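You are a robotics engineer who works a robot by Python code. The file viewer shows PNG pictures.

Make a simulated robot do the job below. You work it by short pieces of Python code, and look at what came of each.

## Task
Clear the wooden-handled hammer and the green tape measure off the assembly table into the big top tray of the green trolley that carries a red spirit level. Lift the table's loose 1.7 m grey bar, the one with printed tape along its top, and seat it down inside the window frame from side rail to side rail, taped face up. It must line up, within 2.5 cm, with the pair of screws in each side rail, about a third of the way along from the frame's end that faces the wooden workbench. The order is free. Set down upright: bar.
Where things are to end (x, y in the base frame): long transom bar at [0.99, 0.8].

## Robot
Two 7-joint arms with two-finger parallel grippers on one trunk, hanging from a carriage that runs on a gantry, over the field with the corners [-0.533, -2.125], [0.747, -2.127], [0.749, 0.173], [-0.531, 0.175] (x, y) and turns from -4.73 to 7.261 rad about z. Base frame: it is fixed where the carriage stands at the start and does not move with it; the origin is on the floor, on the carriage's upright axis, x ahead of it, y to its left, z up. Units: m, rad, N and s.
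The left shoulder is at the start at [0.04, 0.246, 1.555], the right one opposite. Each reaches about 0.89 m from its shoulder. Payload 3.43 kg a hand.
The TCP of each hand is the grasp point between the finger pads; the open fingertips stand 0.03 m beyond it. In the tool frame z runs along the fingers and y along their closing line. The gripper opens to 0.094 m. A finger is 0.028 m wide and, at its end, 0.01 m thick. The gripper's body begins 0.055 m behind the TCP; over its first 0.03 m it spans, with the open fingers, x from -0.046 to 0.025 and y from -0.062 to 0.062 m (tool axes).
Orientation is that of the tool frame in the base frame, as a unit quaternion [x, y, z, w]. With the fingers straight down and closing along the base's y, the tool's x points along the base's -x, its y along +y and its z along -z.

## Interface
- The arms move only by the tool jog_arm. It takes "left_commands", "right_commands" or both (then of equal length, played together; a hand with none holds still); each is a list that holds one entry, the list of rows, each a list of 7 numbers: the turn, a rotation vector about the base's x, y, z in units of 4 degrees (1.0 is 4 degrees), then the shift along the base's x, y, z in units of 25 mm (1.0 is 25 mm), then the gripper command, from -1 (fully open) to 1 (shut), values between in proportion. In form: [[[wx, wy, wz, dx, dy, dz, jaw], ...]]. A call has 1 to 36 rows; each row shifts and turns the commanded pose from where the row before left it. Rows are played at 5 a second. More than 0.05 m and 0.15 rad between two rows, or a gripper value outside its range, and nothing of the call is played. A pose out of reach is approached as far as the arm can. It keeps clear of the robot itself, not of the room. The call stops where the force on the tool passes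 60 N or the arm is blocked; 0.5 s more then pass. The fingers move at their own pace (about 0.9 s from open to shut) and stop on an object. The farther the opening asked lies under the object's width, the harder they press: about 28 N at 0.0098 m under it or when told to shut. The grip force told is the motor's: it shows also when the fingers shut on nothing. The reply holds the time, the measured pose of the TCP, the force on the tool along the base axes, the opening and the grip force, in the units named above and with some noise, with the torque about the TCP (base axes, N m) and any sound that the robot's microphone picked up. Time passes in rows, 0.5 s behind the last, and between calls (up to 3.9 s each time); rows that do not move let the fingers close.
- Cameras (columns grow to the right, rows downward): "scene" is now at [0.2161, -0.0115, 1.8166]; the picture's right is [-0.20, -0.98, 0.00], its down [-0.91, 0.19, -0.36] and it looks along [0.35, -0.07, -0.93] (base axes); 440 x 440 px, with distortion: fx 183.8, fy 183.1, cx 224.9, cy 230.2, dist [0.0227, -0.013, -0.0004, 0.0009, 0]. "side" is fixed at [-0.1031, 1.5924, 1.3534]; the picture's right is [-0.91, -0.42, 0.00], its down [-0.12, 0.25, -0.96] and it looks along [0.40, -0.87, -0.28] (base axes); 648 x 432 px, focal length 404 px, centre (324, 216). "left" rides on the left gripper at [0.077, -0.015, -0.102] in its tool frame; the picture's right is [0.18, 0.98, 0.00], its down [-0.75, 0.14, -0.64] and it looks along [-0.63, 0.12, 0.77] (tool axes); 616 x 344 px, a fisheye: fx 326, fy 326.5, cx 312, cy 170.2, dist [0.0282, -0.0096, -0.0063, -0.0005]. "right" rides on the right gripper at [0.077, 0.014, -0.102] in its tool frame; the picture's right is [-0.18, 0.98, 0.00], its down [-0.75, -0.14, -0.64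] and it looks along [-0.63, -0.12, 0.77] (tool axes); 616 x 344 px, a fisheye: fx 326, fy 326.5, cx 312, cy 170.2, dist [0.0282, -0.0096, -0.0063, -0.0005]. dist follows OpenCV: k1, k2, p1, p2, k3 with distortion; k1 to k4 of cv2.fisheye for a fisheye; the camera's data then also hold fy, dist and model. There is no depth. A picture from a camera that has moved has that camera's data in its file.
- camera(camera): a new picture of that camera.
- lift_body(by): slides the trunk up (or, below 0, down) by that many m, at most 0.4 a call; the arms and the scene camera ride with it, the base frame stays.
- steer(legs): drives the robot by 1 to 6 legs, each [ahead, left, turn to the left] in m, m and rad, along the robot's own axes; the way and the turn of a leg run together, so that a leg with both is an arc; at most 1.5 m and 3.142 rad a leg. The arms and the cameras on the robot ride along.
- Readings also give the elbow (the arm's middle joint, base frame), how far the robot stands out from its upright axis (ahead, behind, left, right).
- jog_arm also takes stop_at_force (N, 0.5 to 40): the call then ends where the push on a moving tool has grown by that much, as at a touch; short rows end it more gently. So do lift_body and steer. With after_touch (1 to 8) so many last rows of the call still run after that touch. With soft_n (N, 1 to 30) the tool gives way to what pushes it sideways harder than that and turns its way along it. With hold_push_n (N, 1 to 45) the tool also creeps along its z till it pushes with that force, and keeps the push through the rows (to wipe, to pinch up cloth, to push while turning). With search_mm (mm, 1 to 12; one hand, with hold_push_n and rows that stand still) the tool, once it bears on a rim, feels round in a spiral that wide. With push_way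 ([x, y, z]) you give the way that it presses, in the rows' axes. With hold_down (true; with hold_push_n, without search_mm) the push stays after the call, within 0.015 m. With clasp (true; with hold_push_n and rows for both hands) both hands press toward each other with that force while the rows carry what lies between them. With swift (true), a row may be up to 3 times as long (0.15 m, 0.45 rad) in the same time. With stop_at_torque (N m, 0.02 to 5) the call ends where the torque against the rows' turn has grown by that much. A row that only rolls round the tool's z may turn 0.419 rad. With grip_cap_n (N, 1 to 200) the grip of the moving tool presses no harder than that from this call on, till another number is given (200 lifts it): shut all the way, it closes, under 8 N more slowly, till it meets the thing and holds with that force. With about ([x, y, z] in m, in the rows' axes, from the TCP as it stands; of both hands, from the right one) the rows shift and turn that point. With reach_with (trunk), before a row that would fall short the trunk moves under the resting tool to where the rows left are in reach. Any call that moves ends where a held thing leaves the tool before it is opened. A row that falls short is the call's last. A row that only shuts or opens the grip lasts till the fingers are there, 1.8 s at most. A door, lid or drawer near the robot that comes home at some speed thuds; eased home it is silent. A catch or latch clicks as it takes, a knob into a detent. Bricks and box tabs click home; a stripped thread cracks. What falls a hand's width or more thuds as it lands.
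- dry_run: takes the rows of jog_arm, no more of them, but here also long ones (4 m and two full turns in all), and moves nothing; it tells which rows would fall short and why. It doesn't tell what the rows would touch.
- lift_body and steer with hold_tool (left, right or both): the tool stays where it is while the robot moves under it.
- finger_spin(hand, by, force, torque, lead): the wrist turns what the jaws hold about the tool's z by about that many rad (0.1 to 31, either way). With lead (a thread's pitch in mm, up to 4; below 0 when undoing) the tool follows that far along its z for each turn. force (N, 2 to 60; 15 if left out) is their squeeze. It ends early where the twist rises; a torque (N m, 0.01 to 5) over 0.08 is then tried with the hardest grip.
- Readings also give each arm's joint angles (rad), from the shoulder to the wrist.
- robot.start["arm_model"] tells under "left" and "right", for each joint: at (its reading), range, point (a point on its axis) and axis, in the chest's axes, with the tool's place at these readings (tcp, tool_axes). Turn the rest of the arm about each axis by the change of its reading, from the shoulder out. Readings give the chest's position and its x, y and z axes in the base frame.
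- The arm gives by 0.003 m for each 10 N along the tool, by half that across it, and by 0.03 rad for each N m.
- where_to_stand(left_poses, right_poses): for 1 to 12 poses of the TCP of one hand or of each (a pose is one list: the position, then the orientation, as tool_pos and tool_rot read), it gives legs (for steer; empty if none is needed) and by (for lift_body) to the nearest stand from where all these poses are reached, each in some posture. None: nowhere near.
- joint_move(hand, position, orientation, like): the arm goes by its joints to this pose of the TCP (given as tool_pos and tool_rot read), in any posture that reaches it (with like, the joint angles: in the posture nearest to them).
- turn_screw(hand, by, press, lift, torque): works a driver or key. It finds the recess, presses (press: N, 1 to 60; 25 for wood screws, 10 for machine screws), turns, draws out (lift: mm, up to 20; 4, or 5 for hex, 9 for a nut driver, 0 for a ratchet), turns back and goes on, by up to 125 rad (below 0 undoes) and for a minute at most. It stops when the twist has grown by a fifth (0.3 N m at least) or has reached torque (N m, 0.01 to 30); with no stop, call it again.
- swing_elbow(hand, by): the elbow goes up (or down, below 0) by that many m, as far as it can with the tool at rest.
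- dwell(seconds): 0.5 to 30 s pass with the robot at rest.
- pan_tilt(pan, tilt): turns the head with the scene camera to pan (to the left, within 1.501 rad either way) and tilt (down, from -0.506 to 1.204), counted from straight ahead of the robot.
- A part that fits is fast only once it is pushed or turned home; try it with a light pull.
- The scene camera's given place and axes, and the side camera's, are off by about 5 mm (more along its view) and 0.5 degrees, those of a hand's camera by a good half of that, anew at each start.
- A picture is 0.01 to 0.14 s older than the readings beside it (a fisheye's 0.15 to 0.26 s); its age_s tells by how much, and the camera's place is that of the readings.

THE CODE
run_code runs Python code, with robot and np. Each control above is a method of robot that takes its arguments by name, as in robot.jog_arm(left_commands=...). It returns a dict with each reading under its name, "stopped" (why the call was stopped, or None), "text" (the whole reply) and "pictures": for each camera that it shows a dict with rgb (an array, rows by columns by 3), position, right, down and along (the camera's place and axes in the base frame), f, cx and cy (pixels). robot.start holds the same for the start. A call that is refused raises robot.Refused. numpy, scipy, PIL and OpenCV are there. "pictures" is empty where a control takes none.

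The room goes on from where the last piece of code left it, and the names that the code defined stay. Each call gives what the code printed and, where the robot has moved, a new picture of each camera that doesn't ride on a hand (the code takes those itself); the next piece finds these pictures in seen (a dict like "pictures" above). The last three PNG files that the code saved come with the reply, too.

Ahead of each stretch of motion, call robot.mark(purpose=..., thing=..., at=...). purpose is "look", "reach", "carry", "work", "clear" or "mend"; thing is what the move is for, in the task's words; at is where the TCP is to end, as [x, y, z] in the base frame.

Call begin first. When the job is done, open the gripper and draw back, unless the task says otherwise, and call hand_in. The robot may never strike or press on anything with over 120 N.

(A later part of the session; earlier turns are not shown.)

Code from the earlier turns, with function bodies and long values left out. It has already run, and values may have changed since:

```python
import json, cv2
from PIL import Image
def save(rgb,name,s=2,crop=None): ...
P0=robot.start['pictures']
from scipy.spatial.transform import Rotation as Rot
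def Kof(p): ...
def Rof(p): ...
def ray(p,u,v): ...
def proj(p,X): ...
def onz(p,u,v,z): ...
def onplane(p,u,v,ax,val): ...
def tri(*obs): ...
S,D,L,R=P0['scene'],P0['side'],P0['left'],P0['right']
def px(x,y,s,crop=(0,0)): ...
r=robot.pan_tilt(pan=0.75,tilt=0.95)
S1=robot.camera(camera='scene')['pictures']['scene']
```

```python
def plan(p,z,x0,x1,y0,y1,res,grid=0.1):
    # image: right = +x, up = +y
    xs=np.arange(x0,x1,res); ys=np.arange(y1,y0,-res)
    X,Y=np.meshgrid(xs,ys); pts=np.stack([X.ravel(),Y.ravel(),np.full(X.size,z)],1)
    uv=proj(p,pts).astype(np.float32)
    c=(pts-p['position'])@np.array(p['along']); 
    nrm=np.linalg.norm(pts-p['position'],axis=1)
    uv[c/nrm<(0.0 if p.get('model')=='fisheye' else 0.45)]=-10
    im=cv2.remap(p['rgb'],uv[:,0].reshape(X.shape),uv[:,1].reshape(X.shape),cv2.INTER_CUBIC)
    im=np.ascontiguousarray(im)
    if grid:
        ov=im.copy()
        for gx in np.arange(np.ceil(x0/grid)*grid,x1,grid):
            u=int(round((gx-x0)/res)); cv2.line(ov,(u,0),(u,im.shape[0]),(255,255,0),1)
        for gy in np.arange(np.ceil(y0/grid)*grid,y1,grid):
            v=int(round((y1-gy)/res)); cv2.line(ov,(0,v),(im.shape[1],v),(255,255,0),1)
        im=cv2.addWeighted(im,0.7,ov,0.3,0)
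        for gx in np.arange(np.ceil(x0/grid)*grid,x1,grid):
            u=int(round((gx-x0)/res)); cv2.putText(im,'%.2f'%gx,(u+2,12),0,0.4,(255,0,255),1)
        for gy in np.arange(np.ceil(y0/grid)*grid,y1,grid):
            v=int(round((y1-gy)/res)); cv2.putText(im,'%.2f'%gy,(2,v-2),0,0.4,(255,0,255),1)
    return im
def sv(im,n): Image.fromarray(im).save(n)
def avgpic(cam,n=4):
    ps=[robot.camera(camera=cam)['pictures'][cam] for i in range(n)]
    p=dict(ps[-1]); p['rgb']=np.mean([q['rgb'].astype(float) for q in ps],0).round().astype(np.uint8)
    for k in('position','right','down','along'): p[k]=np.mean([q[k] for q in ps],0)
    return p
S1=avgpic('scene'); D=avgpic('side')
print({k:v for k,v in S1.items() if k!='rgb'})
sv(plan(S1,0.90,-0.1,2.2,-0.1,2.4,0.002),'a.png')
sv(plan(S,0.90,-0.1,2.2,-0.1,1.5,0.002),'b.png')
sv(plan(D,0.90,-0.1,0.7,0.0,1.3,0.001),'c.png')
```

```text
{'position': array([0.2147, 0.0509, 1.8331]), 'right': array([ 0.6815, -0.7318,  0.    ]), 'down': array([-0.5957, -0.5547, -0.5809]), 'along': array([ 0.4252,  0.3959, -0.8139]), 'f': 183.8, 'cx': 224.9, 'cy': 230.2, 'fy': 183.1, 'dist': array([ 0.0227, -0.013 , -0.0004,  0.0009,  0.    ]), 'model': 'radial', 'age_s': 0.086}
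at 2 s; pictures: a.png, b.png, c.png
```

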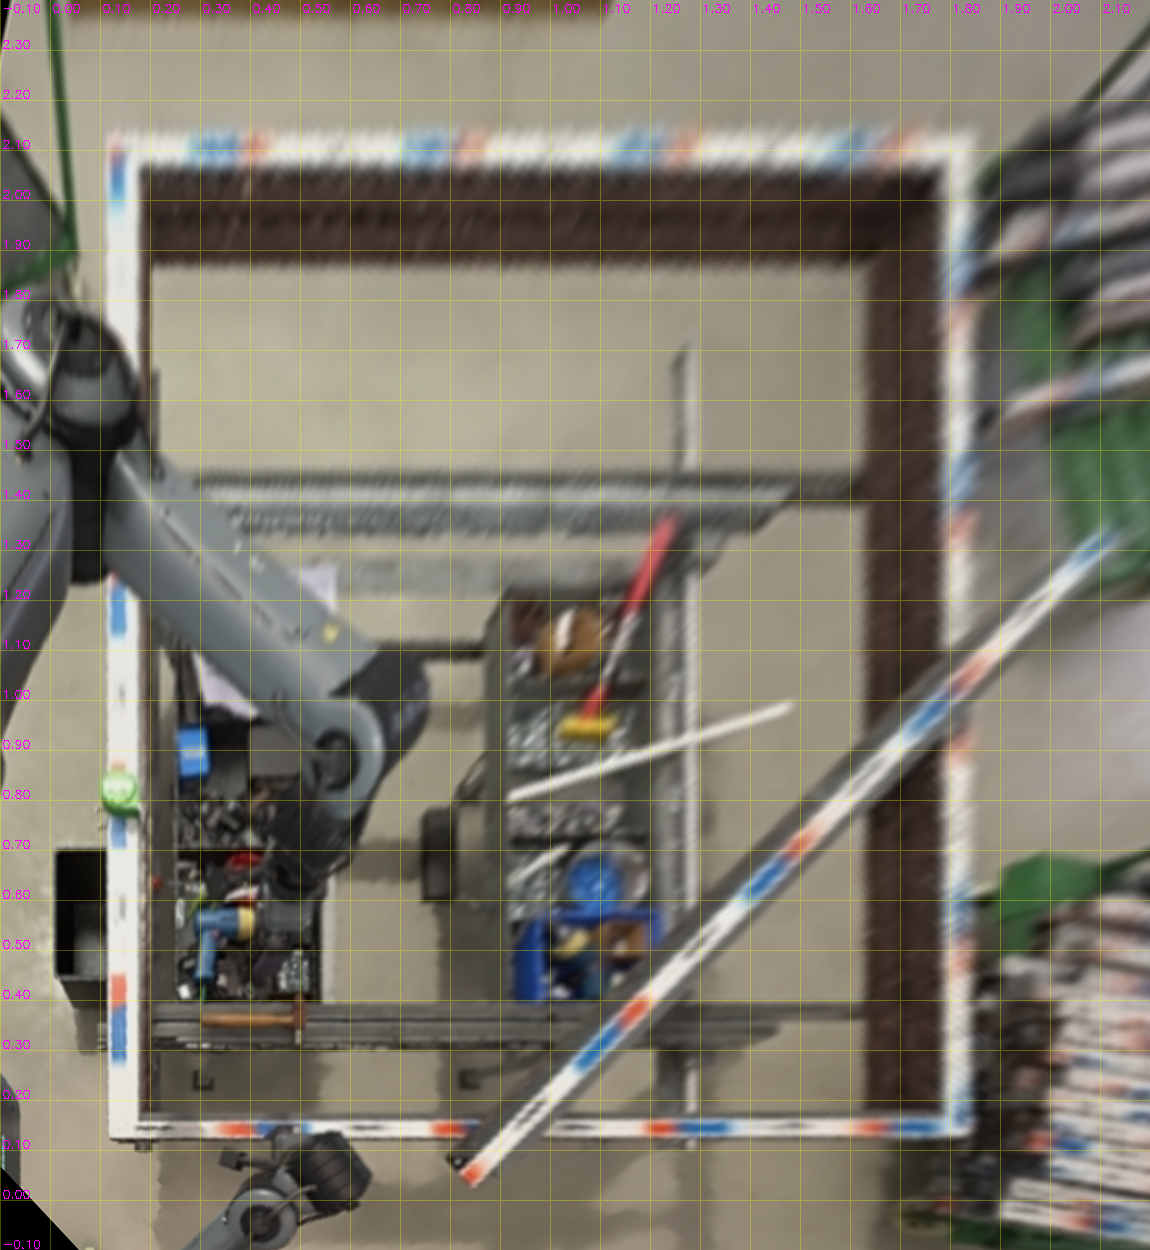

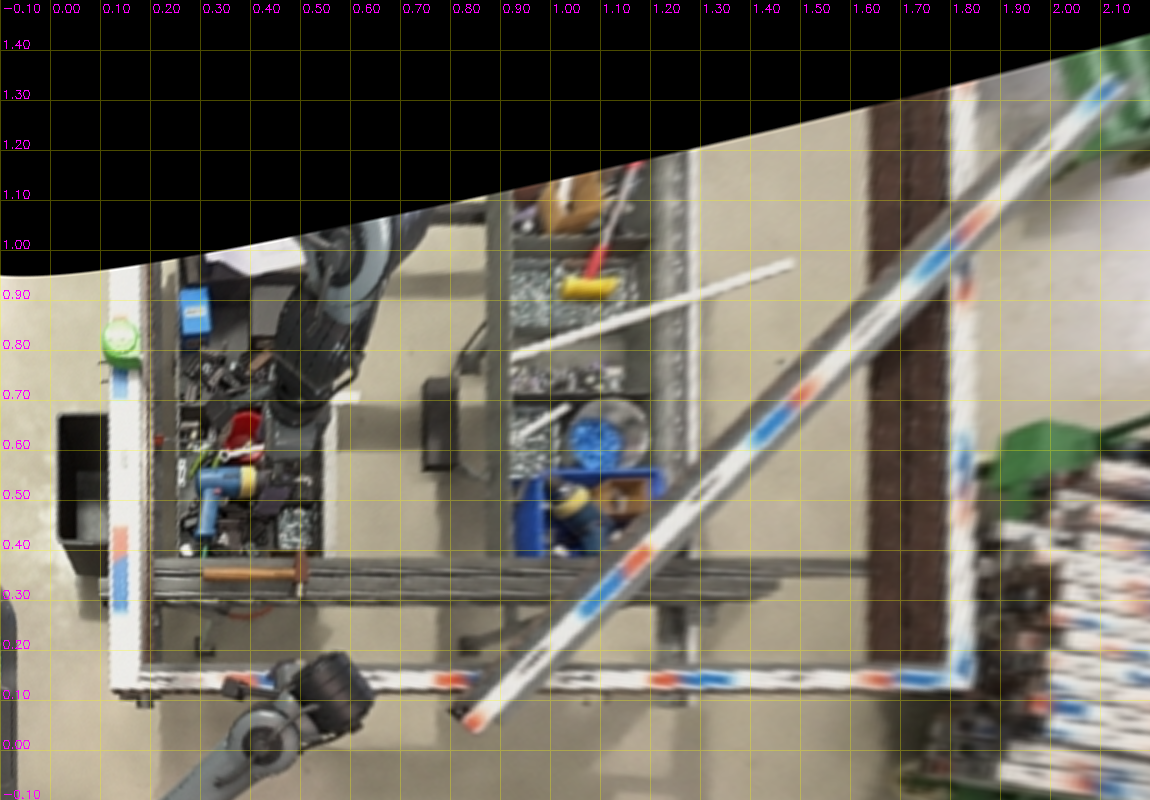

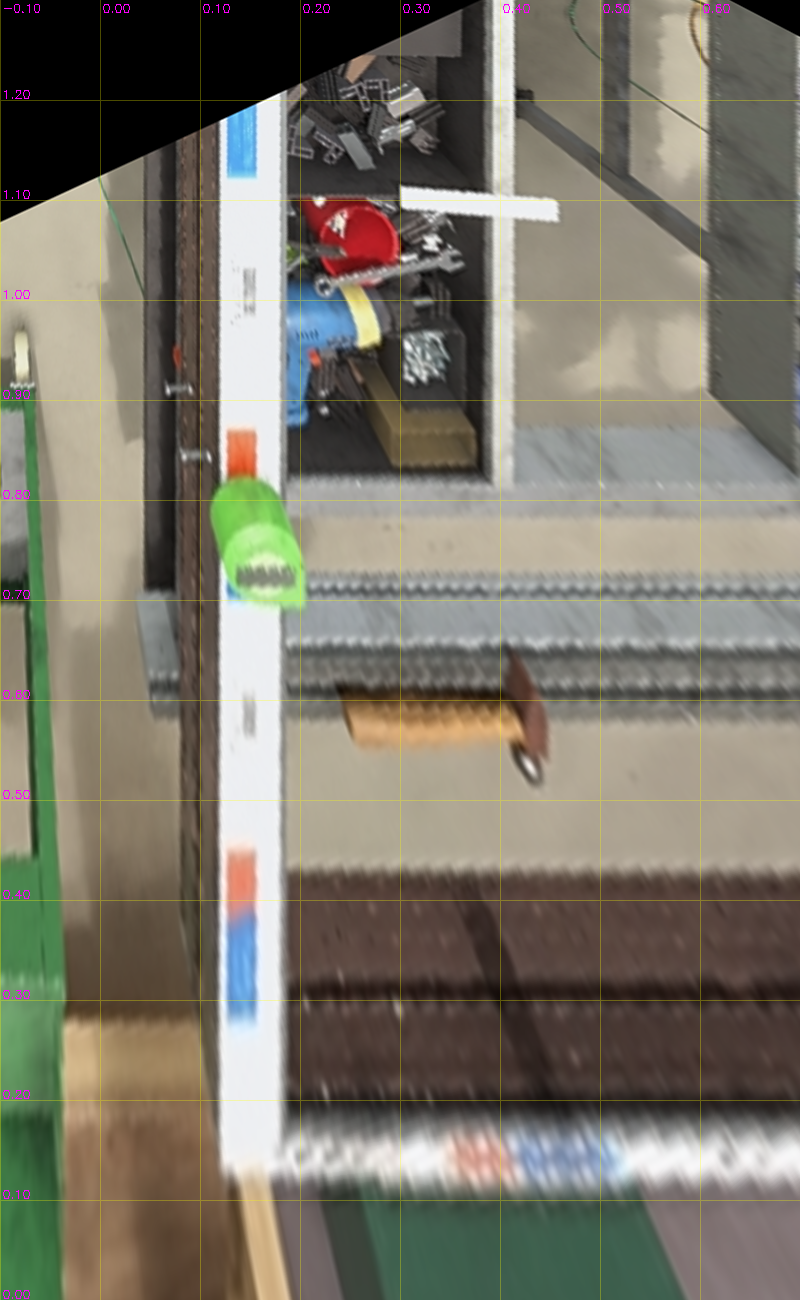

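```python
print('screws',onplane(D,*px(608,607,6,(280,220)),0,0.12),onplane(D,*px(603,717,6,(280,220)),0,0.12))
AM=robot.start['arm_model']
def fk(hand,q,full=False):
    m=AM[hand]; Rm=np.eye(3); t=np.zeros(3); pts=[]; axs=[]
    for i in range(7):
        a=np.array(m['axis'][i]);a=a/np.linalg.norm(a); p=np.array(m['point'][i])
        pts.append(Rm@p+t); axs.append(Rm@a)
        Ri=Rot.from_rotvec(a*(q[i]-m['at'][i])).as_matrix()
        t=Rm@(p-Ri@p)+t; Rm=Rm@Ri
    P=Rm@np.array(m['tcp'])+t; O=Rm@np.array(m['tool_axes']).T
    return (P,O,np.array(pts),np.array(axs)) if full else (P,O)
def down(yaw,pitch=0,roll=0):
    # fingers down; yaw 0: closing along y, camera on the -x side; pitch>0 leans fingers toward heading
    return Rot.from_euler('z',yaw)*Rot.from_euler('y',-pitch)*Rot.from_euler('x',roll)*Rot.from_quat([0,1,0,0])
def pose(p,Rr): return [float(x) for x in p]+[float(x) for x in Rr.as_quat()]
for nm,lp,rp in [('pick',[pose([0.143,0.79,0.935],down(0))],[pose([0.47,0.388,0.835],down(0))]),
                 ('pick90',[pose([0.143,0.79,0.935],down(np.pi/2))],[pose([0.47,0.388,0.835],down(0))])]:
    print(nm,robot.where_to_stand(left_poses=lp,right_poses=rp))
sv(plan(D,0.935,0.05,0.25,0.7,0.9,0.00025,0.02),'a.png')
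sv(plan(S,0.935,0.05,0.25,0.7,0.9,0.00025,0.02),'b.png')
sv(np.vstack([plan(p,0.815,0.25,0.6,0.3,0.48,0.0005,0.05) for p in (L,R,S)]),'c.png')
```

```text
screws [0.12   0.8038 0.8753] [0.12   0.804  0.8283]
pick {'stopped': None, 'text': 'legs: [[0.1498, 0.174, 0.0], [0.0, 0.0, 0.262]]\nby: -0.3', 'legs': [[0.1498, 0.174, 0.0], [0.0, 0.0, 0.262]], 'by': -0.3, 'pictures': {}}
pick90 {'stopped': None, 'text': 'legs: [[0.1498, 0.174, 0.0], [0.0, 0.0, 0.262]]\nby: -0.3', 'legs': [[0.1498, 0.174, 0.0], [0.0, 0.0, 0.262]], 'by': -0.3, 'pictures': {}}
at 2 s; pictures: scene, side, a.png, b.png, c.png
```

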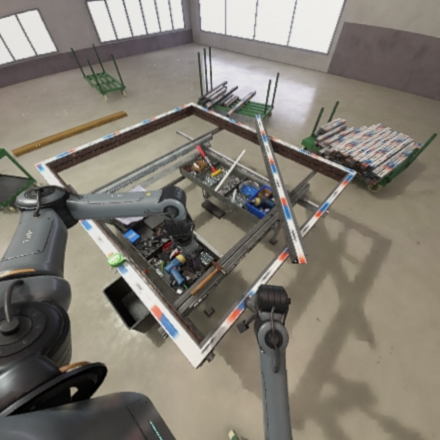

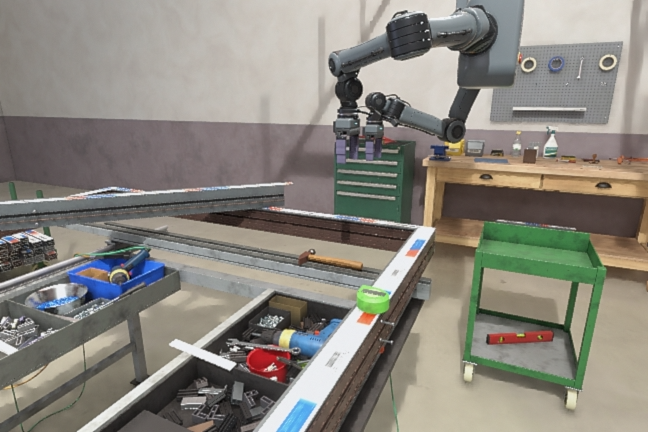

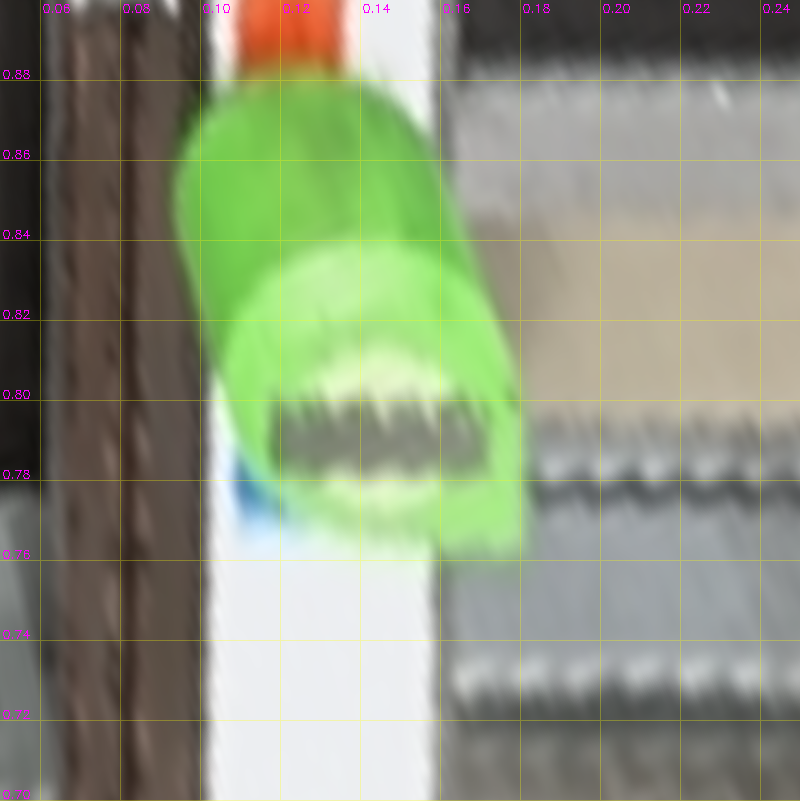

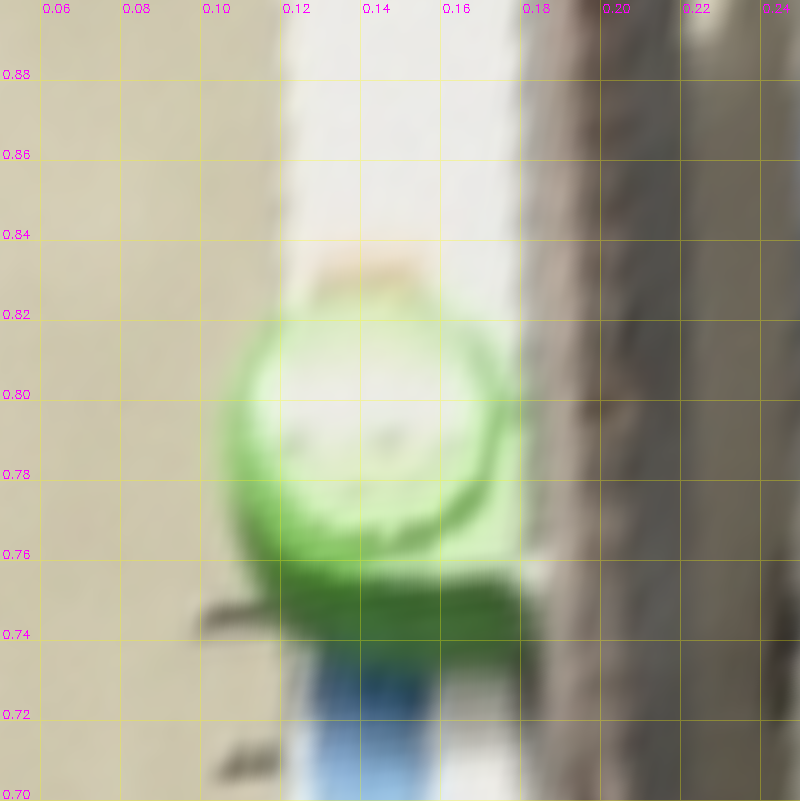

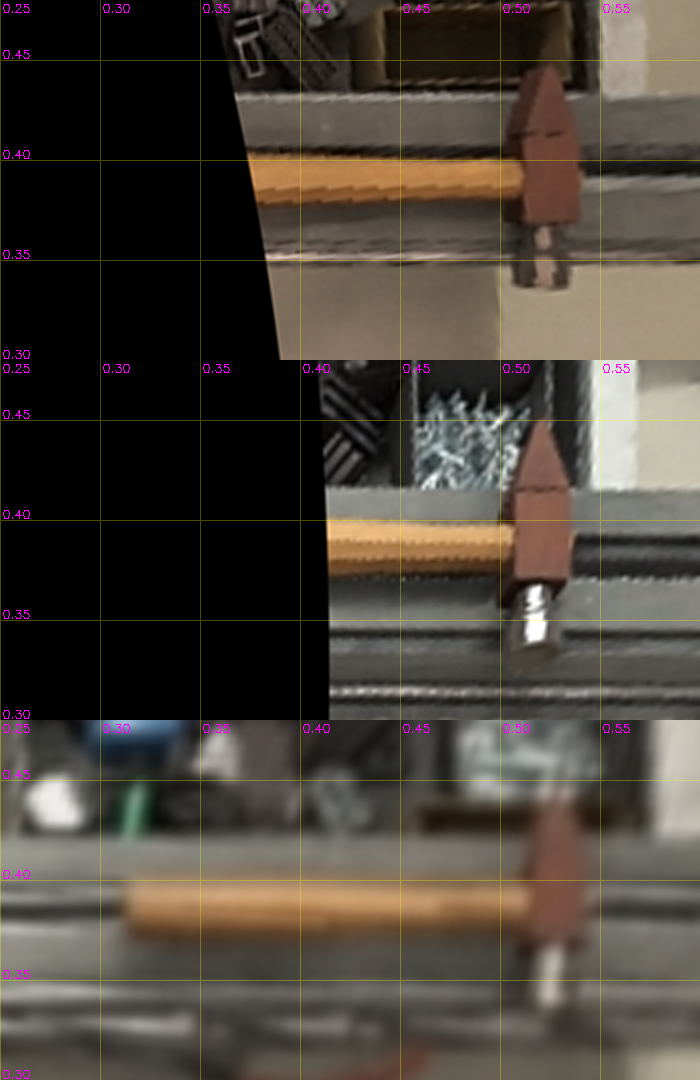

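```python
c=(440,200)
for nm,(u,v) in dict(FLtop=(181,252),FRtop=(830,345),FLbot=(217,337),FRbot=(770,417)).items():
    print(nm,onplane(D,*px(u,v,5,c),1,-0.25))
print('tri near corner',tri((S,*px(305,452,8,(240,280))),(D,*px(181,250,5,c))))
print('tri divider top',tri((S,*px(905,335,8,(240,280))),(D,*px(222,110,5,c))))
print('tri divider bottom',tri((S,*px(840,352,8,(240,280))),(D,*px(216,196,5,c))))
for z in (0.6,0.62): print(z,onz(D,*px(216,196,5,c),z),onz(D,*px(737,262,5,c),z))

def rows_to(p0,R0,way,jaw0=None,vmax=0.035,wmax=0.11,n=None):
    """way: list of (pos,Rot,jaw); smooth path through the waypoints, eased at both ends"""
    from scipy.interpolate import PchipInterpolator
    from scipy.spatial.transform import Slerp
    ps=[np.array(p0,float)]+[np.array(w[0],float) for w in way]; Rs=[R0]+[w[1] for w in way]
    js=[way[0][2] if jaw0 is None else jaw0]+[w[2] for w in way]
    seg=[max(np.linalg.norm(ps[i+1]-ps[i])/vmax,(Rs[i+1]*Rs[i].inv()).magnitude()/wmax,1e-3) for i in range(len(way))]
    T=np.r_[0,np.cumsum(seg)]
    if n is None: n=max(2,int(np.ceil(T[-1]*1.25))+1)
    u=np.linspace(0,1,n+1); a=0.2
    s=np.where(u<a,u*u/(2*a*(1-a)),np.where(u>1-a,1-(1-u)**2/(2*a*(1-a)),(u-a/2)/(1-a)))*T[-1]
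    s=np.clip(s,0,T[-1])
    Pp=PchipInterpolator(T,np.array(ps))(s); RR=Slerp(T,Rot.concatenate(Rs))(s); J=np.interp(s,T,js)
    return [list(np.r_[np.degrees((RR[i+1]*RR[i].inv()).as_rotvec())/4,(Pp[i+1]-Pp[i])/0.025,J[i+1]].astype(float)) for i in range(n)]
def tolist(rows): return [[[float(x) for x in r_] for r_ in rows]]
def cur(r,h): return np.array(r[h+'_tool_pos']),Rot.from_quat(r[h+'_tool_rot'])
def virt(stand,dz,now=(0,0,-0.005)):
    # maps a world pose for a future stand to the equivalent pose at the present stand
    Rz=Rot.from_euler('z',now[2]-stand[2])
    return lambda p,Rr:(Rz.apply(np.array(p)-[stand[0],stand[1],dz])+[now[0],now[1],0],Rz*Rr)
f=virt((0.13,0.17,0.6),-0.15)
for yl in (0,np.pi/2):
    lw=[(*f([0.143,0.795,1.03],down(yl)),-1),(*f([0.143,0.795,0.935],down(yl)),-1)]
    rw=[(*f([0.475,0.389,0.93],down(0)),0),(*f([0.475,0.389,0.832],down(0)),0)]
    print(robot.dry_run(left_commands=tolist(rows_to(*cur(r,'left'),lw,n=20)),right_commands=tolist(rows_to(*cur(r,'right'),rw,n=20)))['text'])
```

```text
FLtop [-0.0077 -0.25    0.7014]
FRtop [-0.5014 -0.25    0.7004]
FLbot [-0.046  -0.25    0.6253]
FRbot [-0.4712 -0.25    0.631 ]
tri near corner (array([-0.0064, -0.2502,  0.7029]), [0.0011, 0.0011])
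tri divider top (array([-0.0128, -0.6533,  0.7255]), [0.0008, 0.0008])
tri divider bottom (array([-0.025 , -0.6568,  0.63  ]), [0.0097, 0.0097])
0.6 [-0.0125 -0.7406  0.6   ] [-0.5158 -0.7463  0.6   ]
0.62 [-0.0149 -0.6787  0.62  ] [-0.5048 -0.6843  0.62  ]
every row is in reach
every row is in reach
at 2 s; pictures: scene, side
```

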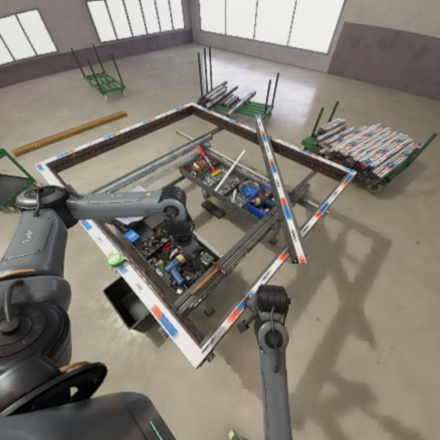

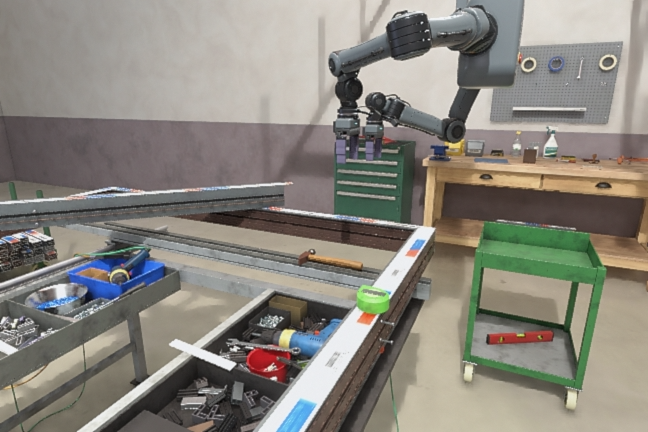

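```python
def leg_to(r,x,y,h):
    x0,y0,h0=r['robot x, y, heading']; th=h-h0
    d=Rot.from_euler('z',-h0).apply([x-x0,y-y0,0])[:2]
    V=np.eye(2) if abs(th)<1e-6 else np.array([[np.sin(th),-(1-np.cos(th))],[1-np.cos(th),np.sin(th)]])/th
    a=np.linalg.solve(V,d); return [float(a[0]),float(a[1]),float(th)]
def brief(r):
    for k in ('stopped','t','left_tool_pos','left_tool_rot','left_ft_force','left_ft_torque','left_grip_width','left_grip_force','left_joint angles','left_elbow','right_tool_pos','right_tool_rot','right_ft_force','right_ft_torque','right_grip_width','right_grip_force','right_joint angles','right_elbow','robot x, y, heading','chest position'):
        print(k,r.get(k))
robot.mark(purpose='reach',thing='green tape measure and wooden-handled hammer',at=[0.143,0.795,0.935])
lg=leg_to(r,0.13,0.165,0.6);print(lg)
r=robot.steer(legs=[lg]); print(r['text'])
r=robot.lift_body(by=-0.15); print(r['text'])
L2=avgpic('left',2);R2=avgpic('right',2)
save(L2['rgb'],'l.png',2);save(R2['rgb'],'r.png',2)
```

```text
[0.17498237335867367, 0.12074240310121397, 0.605]
t: 3.9
left_tool_pos: [0.2093, 0.6915, 1.1964]
left_tool_rot: [-0.297, 0.955, 0.001, 0.0]
left_ft_force: [0.0, -0.2, -0.7]
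left_ft_torque: [0.0, -0.05, -0.02]
left_grip_width: 0.0939
left_grip_force: 0.0
left_joint angles: [1.018, 1.295, -1.229, 2.033, -1.459, -0.215, 2.272]
left_elbow: [-0.0704, 0.7119, 1.5001]
right_tool_pos: [0.4179, 0.4257, 1.1606]
right_tool_rot: [-0.297, 0.955, -0.001, -0.001]
right_ft_force: [-1.0, 0.4, 0.4]
right_ft_torque: [0.02, 0.03, -0.04]
right_grip_width: 0.0942
right_grip_force: 0.0
right_joint angles: [0.215, -0.14, -0.733, 1.73, 0.105, -1.984, 0.648]
right_elbow: [0.3405, 0.0924, 1.2376]
trunk travel left (down, up): [-0.708, 0.073]
robot x, y, heading: [0.1279, 0.1589, 0.608]
stands out: [0.443, 0.094, 0.639, 0.311]
chest position: [0.1277, 0.1614, 1.5541]
chest axes: [[0.8233, 0.5677, 0.0001], [-0.5677, 0.8233, 0.0001], [0.0, -0.0001, 1.0]]
head pan, tilt: [0.75, 0.951]
t: 6.3
left_tool_pos: [0.2085, 0.6914, 1.0478]
left_tool_rot: [-0.298, 0.954, 0.0, 0.0]
left_ft_force: [0.3, -0.7, 0.5]
left_ft_torque: [0.02, -0.01, 0.04]
left_grip_width: 0.0939
left_grip_force: 0.0
left_joint angles: [1.023, 1.297, -1.237, 2.035, -1.457, -0.215, 2.274]
left_elbow: [-0.0723, 0.7101, 1.3524]
right_tool_pos: [0.4183, 0.4256, 1.0106]
right_tool_rot: [-0.297, 0.955, -0.001, -0.001]
right_ft_force: [-0.2, 0.8, -0.3]
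right_ft_torque: [0.0, -0.01, 0.01]
right_grip_width: 0.0942
right_grip_force: 0.0
right_joint angles: [0.213, -0.14, -0.73, 1.731, 0.099, -1.983, 0.649]
right_elbow: [0.3387, 0.0906, 1.0851]
trunk travel left (down, up): [-0.558, 0.223]
robot x, y, heading: [0.1281, 0.1593, 0.608]
stands out: [0.443, 0.094, 0.639, 0.311]
chest position: [0.1278, 0.1617, 1.405]
chest axes: [[0.823, 0.568, 0.0], [-0.568, 0.823, 0.0], [0.0, 0.0, 1.0]]
head pan, tilt: [0.75, 0.951]
at 6 s; pictures: scene, side, l.png, r.png
```

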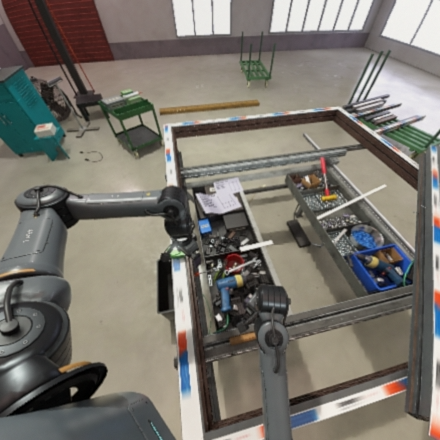

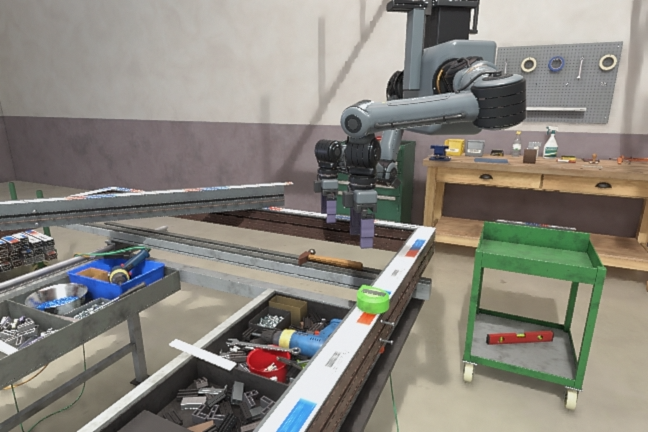

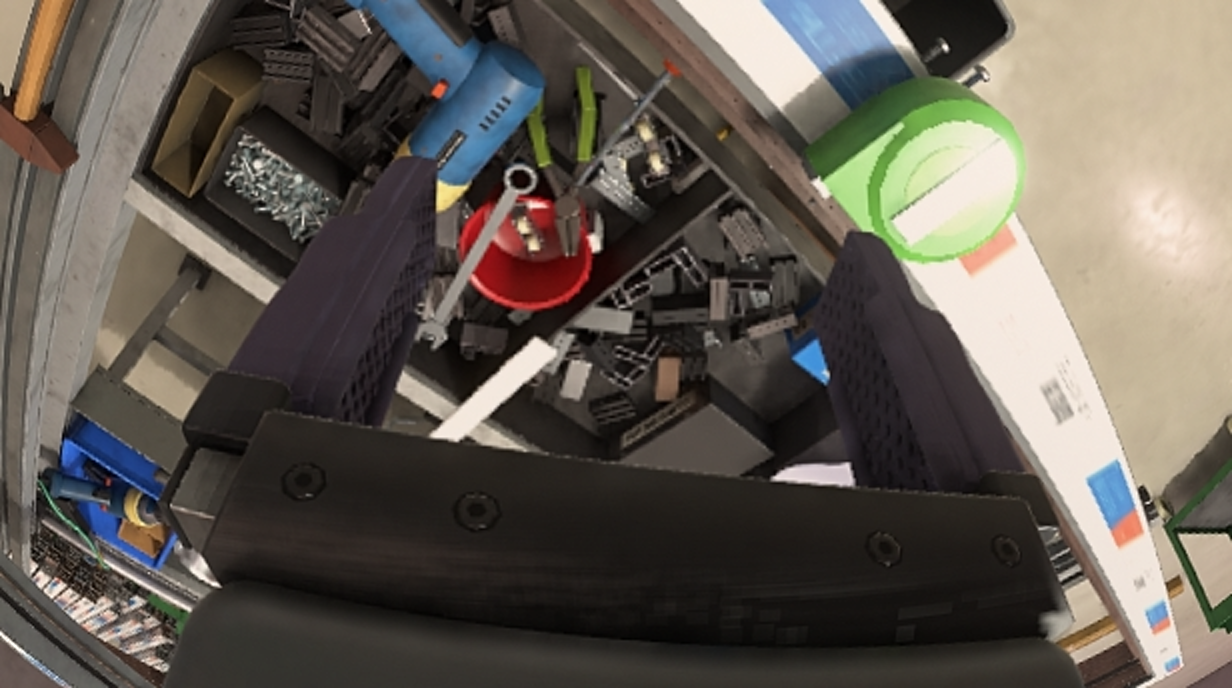

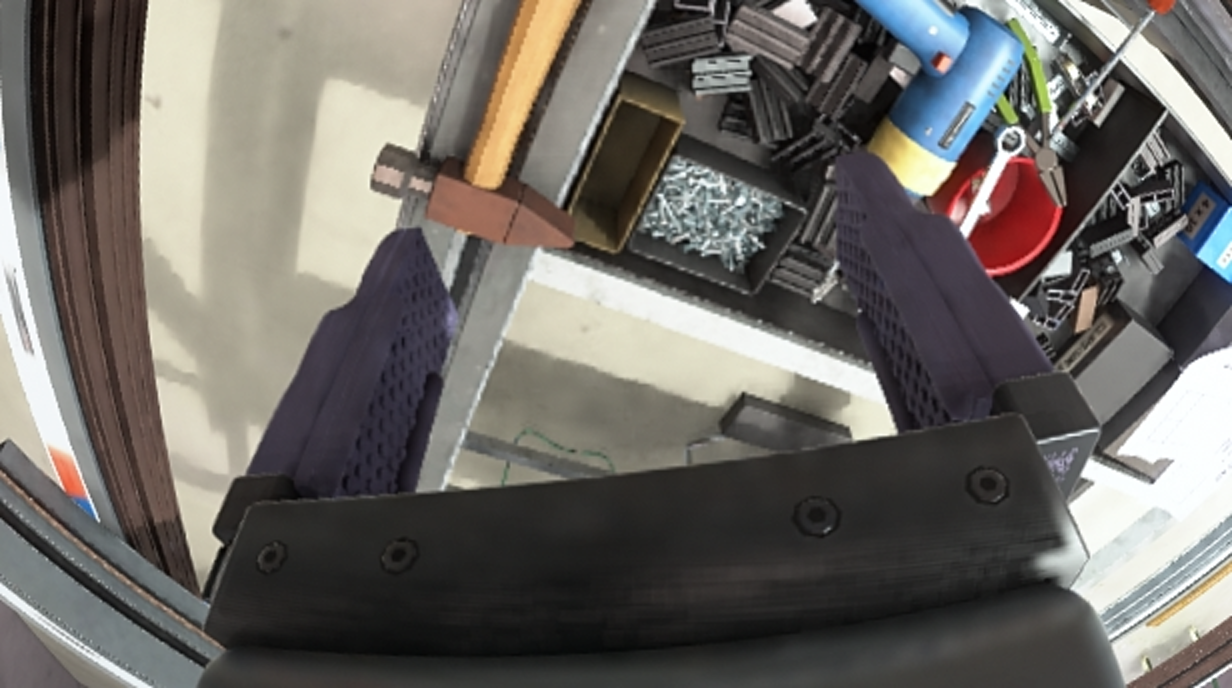

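```python
S2=avgpic('scene',2)
print('tape top centre',tri((L2,*px(952,188,2)),(D,*px(560,437,6,(280,220))),(S,*px(100,1092,3))))
print('screw heads',tri((L2,*px(982,76,2)),(D,*px(678,622,6,(280,220)))),tri((L2,*px(941,49,2)),(D,*px(668,733,6,(280,220)))))
print('hammer seam a',tri((R2,*px(527,192,2)),(L,*px(779,213,2.5)),(R,*px(1360,143,2.5))))
print('hammer seam b',tri((R2,*px(504,243,2)),(L,*px(773,247,2.5)),(R,*px(1357,173,2.5))))
sv(plan(L2,0.935,0.05,0.25,0.7,0.9,0.00025,0.02),'a.png')
sv(np.vstack([plan(p,0.815,0.25,0.6,0.3,0.48,0.0004,0.05) for p in (L2,R2)]),'b.png')
save(S2['rgb'],'c.png',3)
```

```text
tape top centre (array([0.1402, 0.7937, 0.9356]), [0.0056, 0.004, 0.0033])
screw heads (array([0.0902, 0.8013, 0.875 ]), [0.0034, 0.0034]) (array([0.0911, 0.802 , 0.8279]), [0.0039, 0.0039])
hammer seam a (array([0.508 , 0.4121, 0.8173]), [0.0045, 0.0031, 0.0015])
hammer seam b (array([0.5314, 0.4109, 0.8235]), [0.0029, 0.0032, 0.0026])
at 6 s; pictures: a.png, b.png, c.png
```

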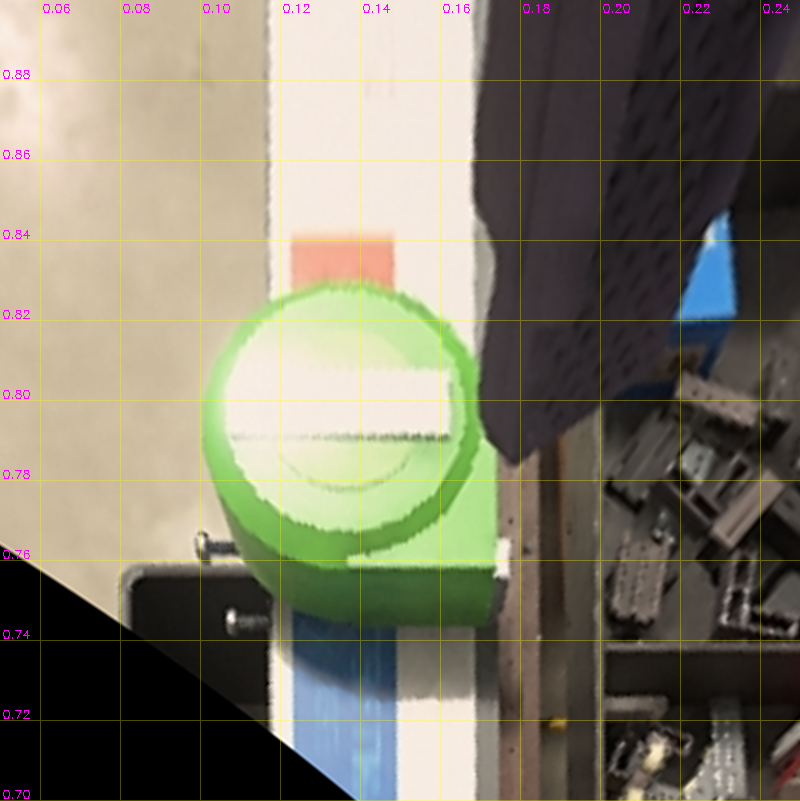

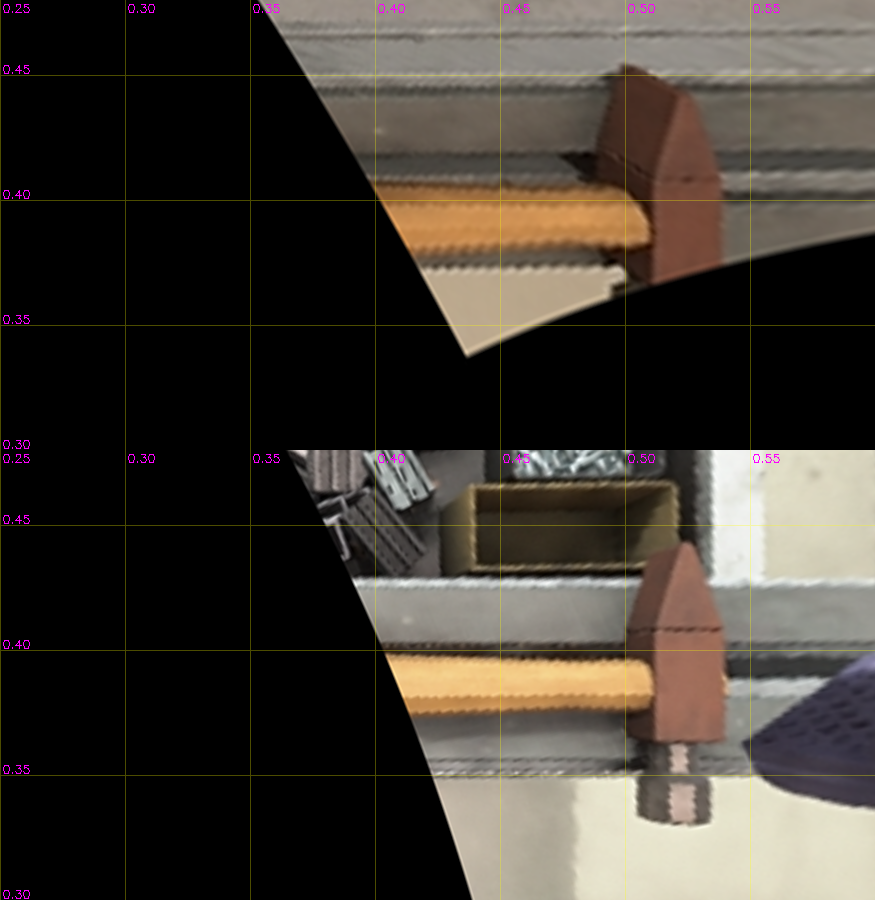

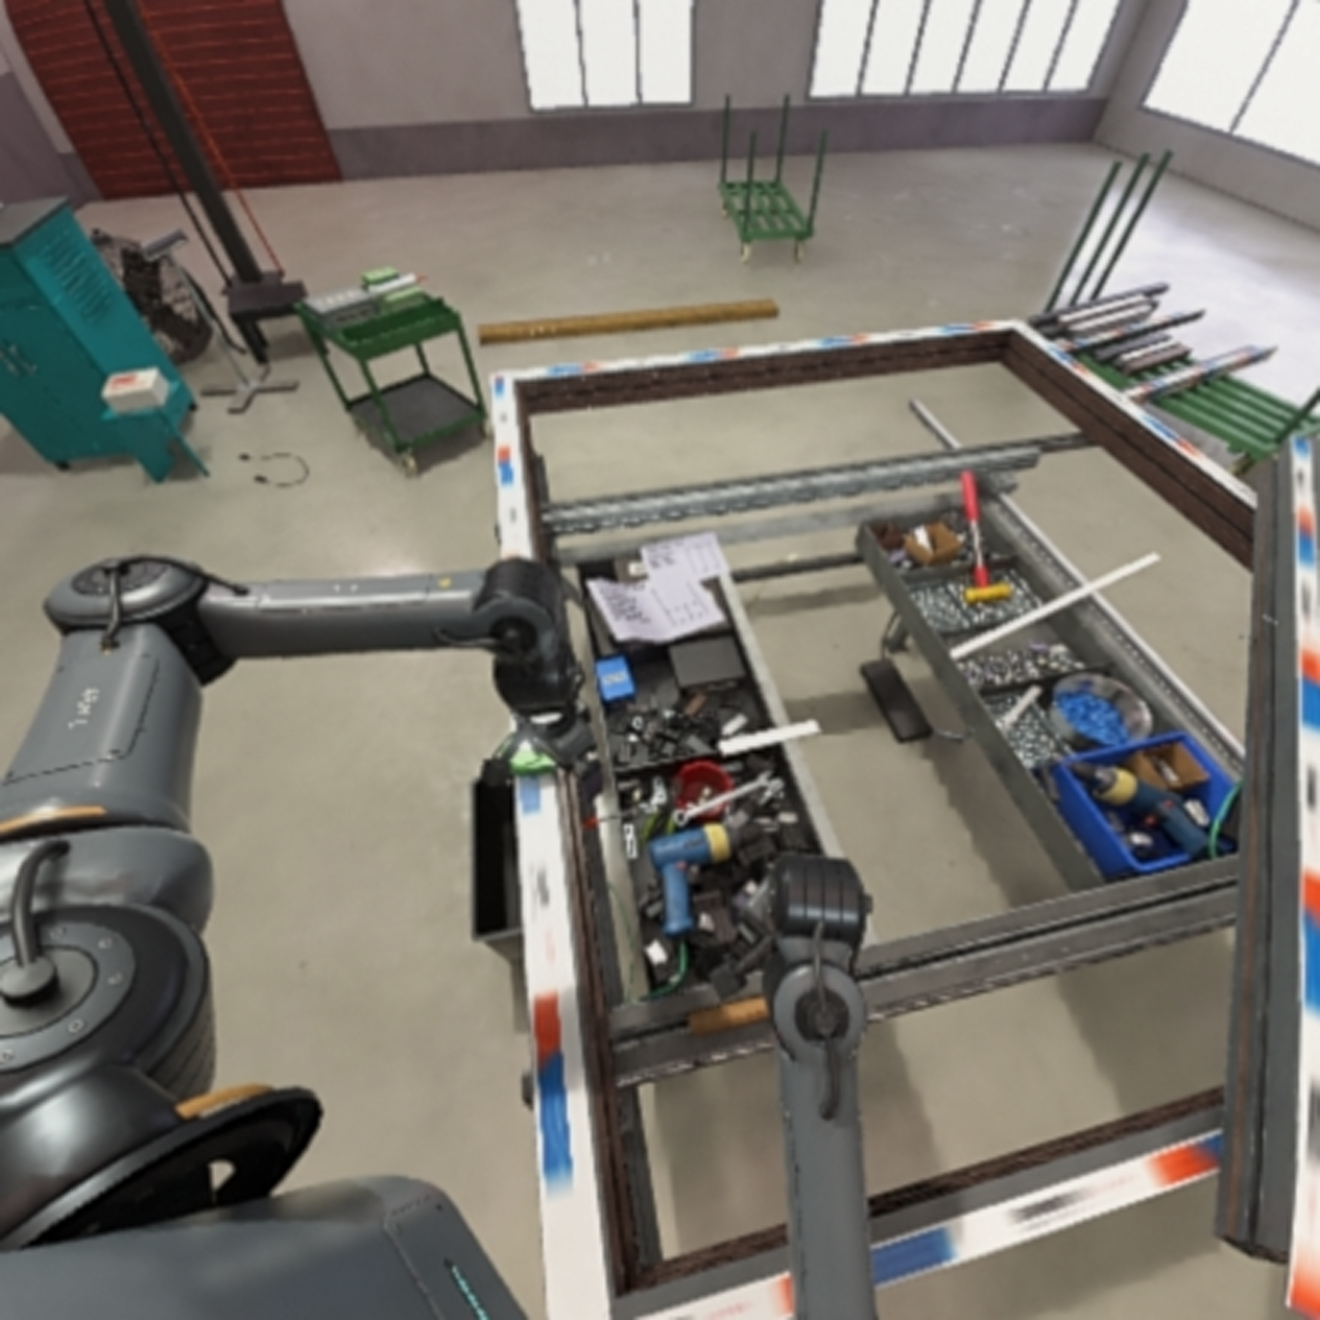

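```python
def jaw(w): return float(np.clip(1-2*w/0.094,-1,1))
def both(lw,rw,jl=None,jr=None,n=None,**kw):
    kw2={k:kw.pop(k) for k in('vmax','wmax') if k in kw}
    if n is None:
        n=max(len(rows_to(*cur(r,'left'),lw,jl,**kw2)),len(rows_to(*cur(r,'right'),rw,jr,**kw2)))
    return dict(left_commands=tolist(rows_to(*cur(r,'left'),lw,jl,n=n)),right_commands=tolist(rows_to(*cur(r,'right'),rw,jr,n=n)))
cm=both([([0.142,0.785,1.025],down(0.1),-1),([0.139,0.795,0.985],down(0),-1)],
        [([0.474,0.391,0.93],down(0.08),jaw(0.06)),([0.478,0.388,0.875],down(0),jaw(0.06))],-1,-1)
print(len(cm['left_commands'][0]),robot.dry_run(**cm)['text'])
robot.mark(purpose='reach',thing='green tape measure and wooden-handled hammer',at=[0.139,0.795,0.935])
r=robot.jog_arm(**cm); brief(r)
L3=avgpic('left',2);R3=avgpic('right',2)
save(L3['rgb'],'l.png',2);save(R3['rgb'],'r.png',2)
sv(np.hstack([plan(L3,0.935,0.05,0.25,0.7,0.9,0.0003,0.02),plan(R3,0.812,0.38,0.58,0.29,0.49,0.0003,0.02)[:667]]),'a.png')
```

```text
9 every row is in reach
stopped None
t 9.0
left_tool_pos [0.139, 0.7951, 0.9857]
left_tool_rot [0.0, 1.0, 0.001, 0.0]
left_ft_force [-0.4, 0.3, -0.9]
left_ft_torque [-0.03, 0.0, 0.0]
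left_grip_width 0.0939
left_grip_force 0.1
left_joint angles [0.894, 1.403, -1.288, 1.702, -1.197, -0.157, 1.218]
left_elbow [-0.1091, 0.7011, 1.359]
right_tool_pos [0.477, 0.3864, 0.8744]
right_tool_rot [-0.002, 1.0, 0.001, 0.0]
right_ft_force [-0.2, -0.6, -0.7]
right_ft_torque [-0.06, 0.0, 0.01]
right_grip_width 0.0604
right_grip_force 0.0
right_joint angles [0.133, -0.075, -0.614, 1.475, 0.3, -1.627, 0.916]
right_elbow [0.3354, 0.0594, 1.0733]
robot x, y, heading [0.1281, 0.1593, 0.608]
chest position [0.1278, 0.1617, 1.405]
at 9 s; pictures: scene, side, l.png, r.png, a.png
```

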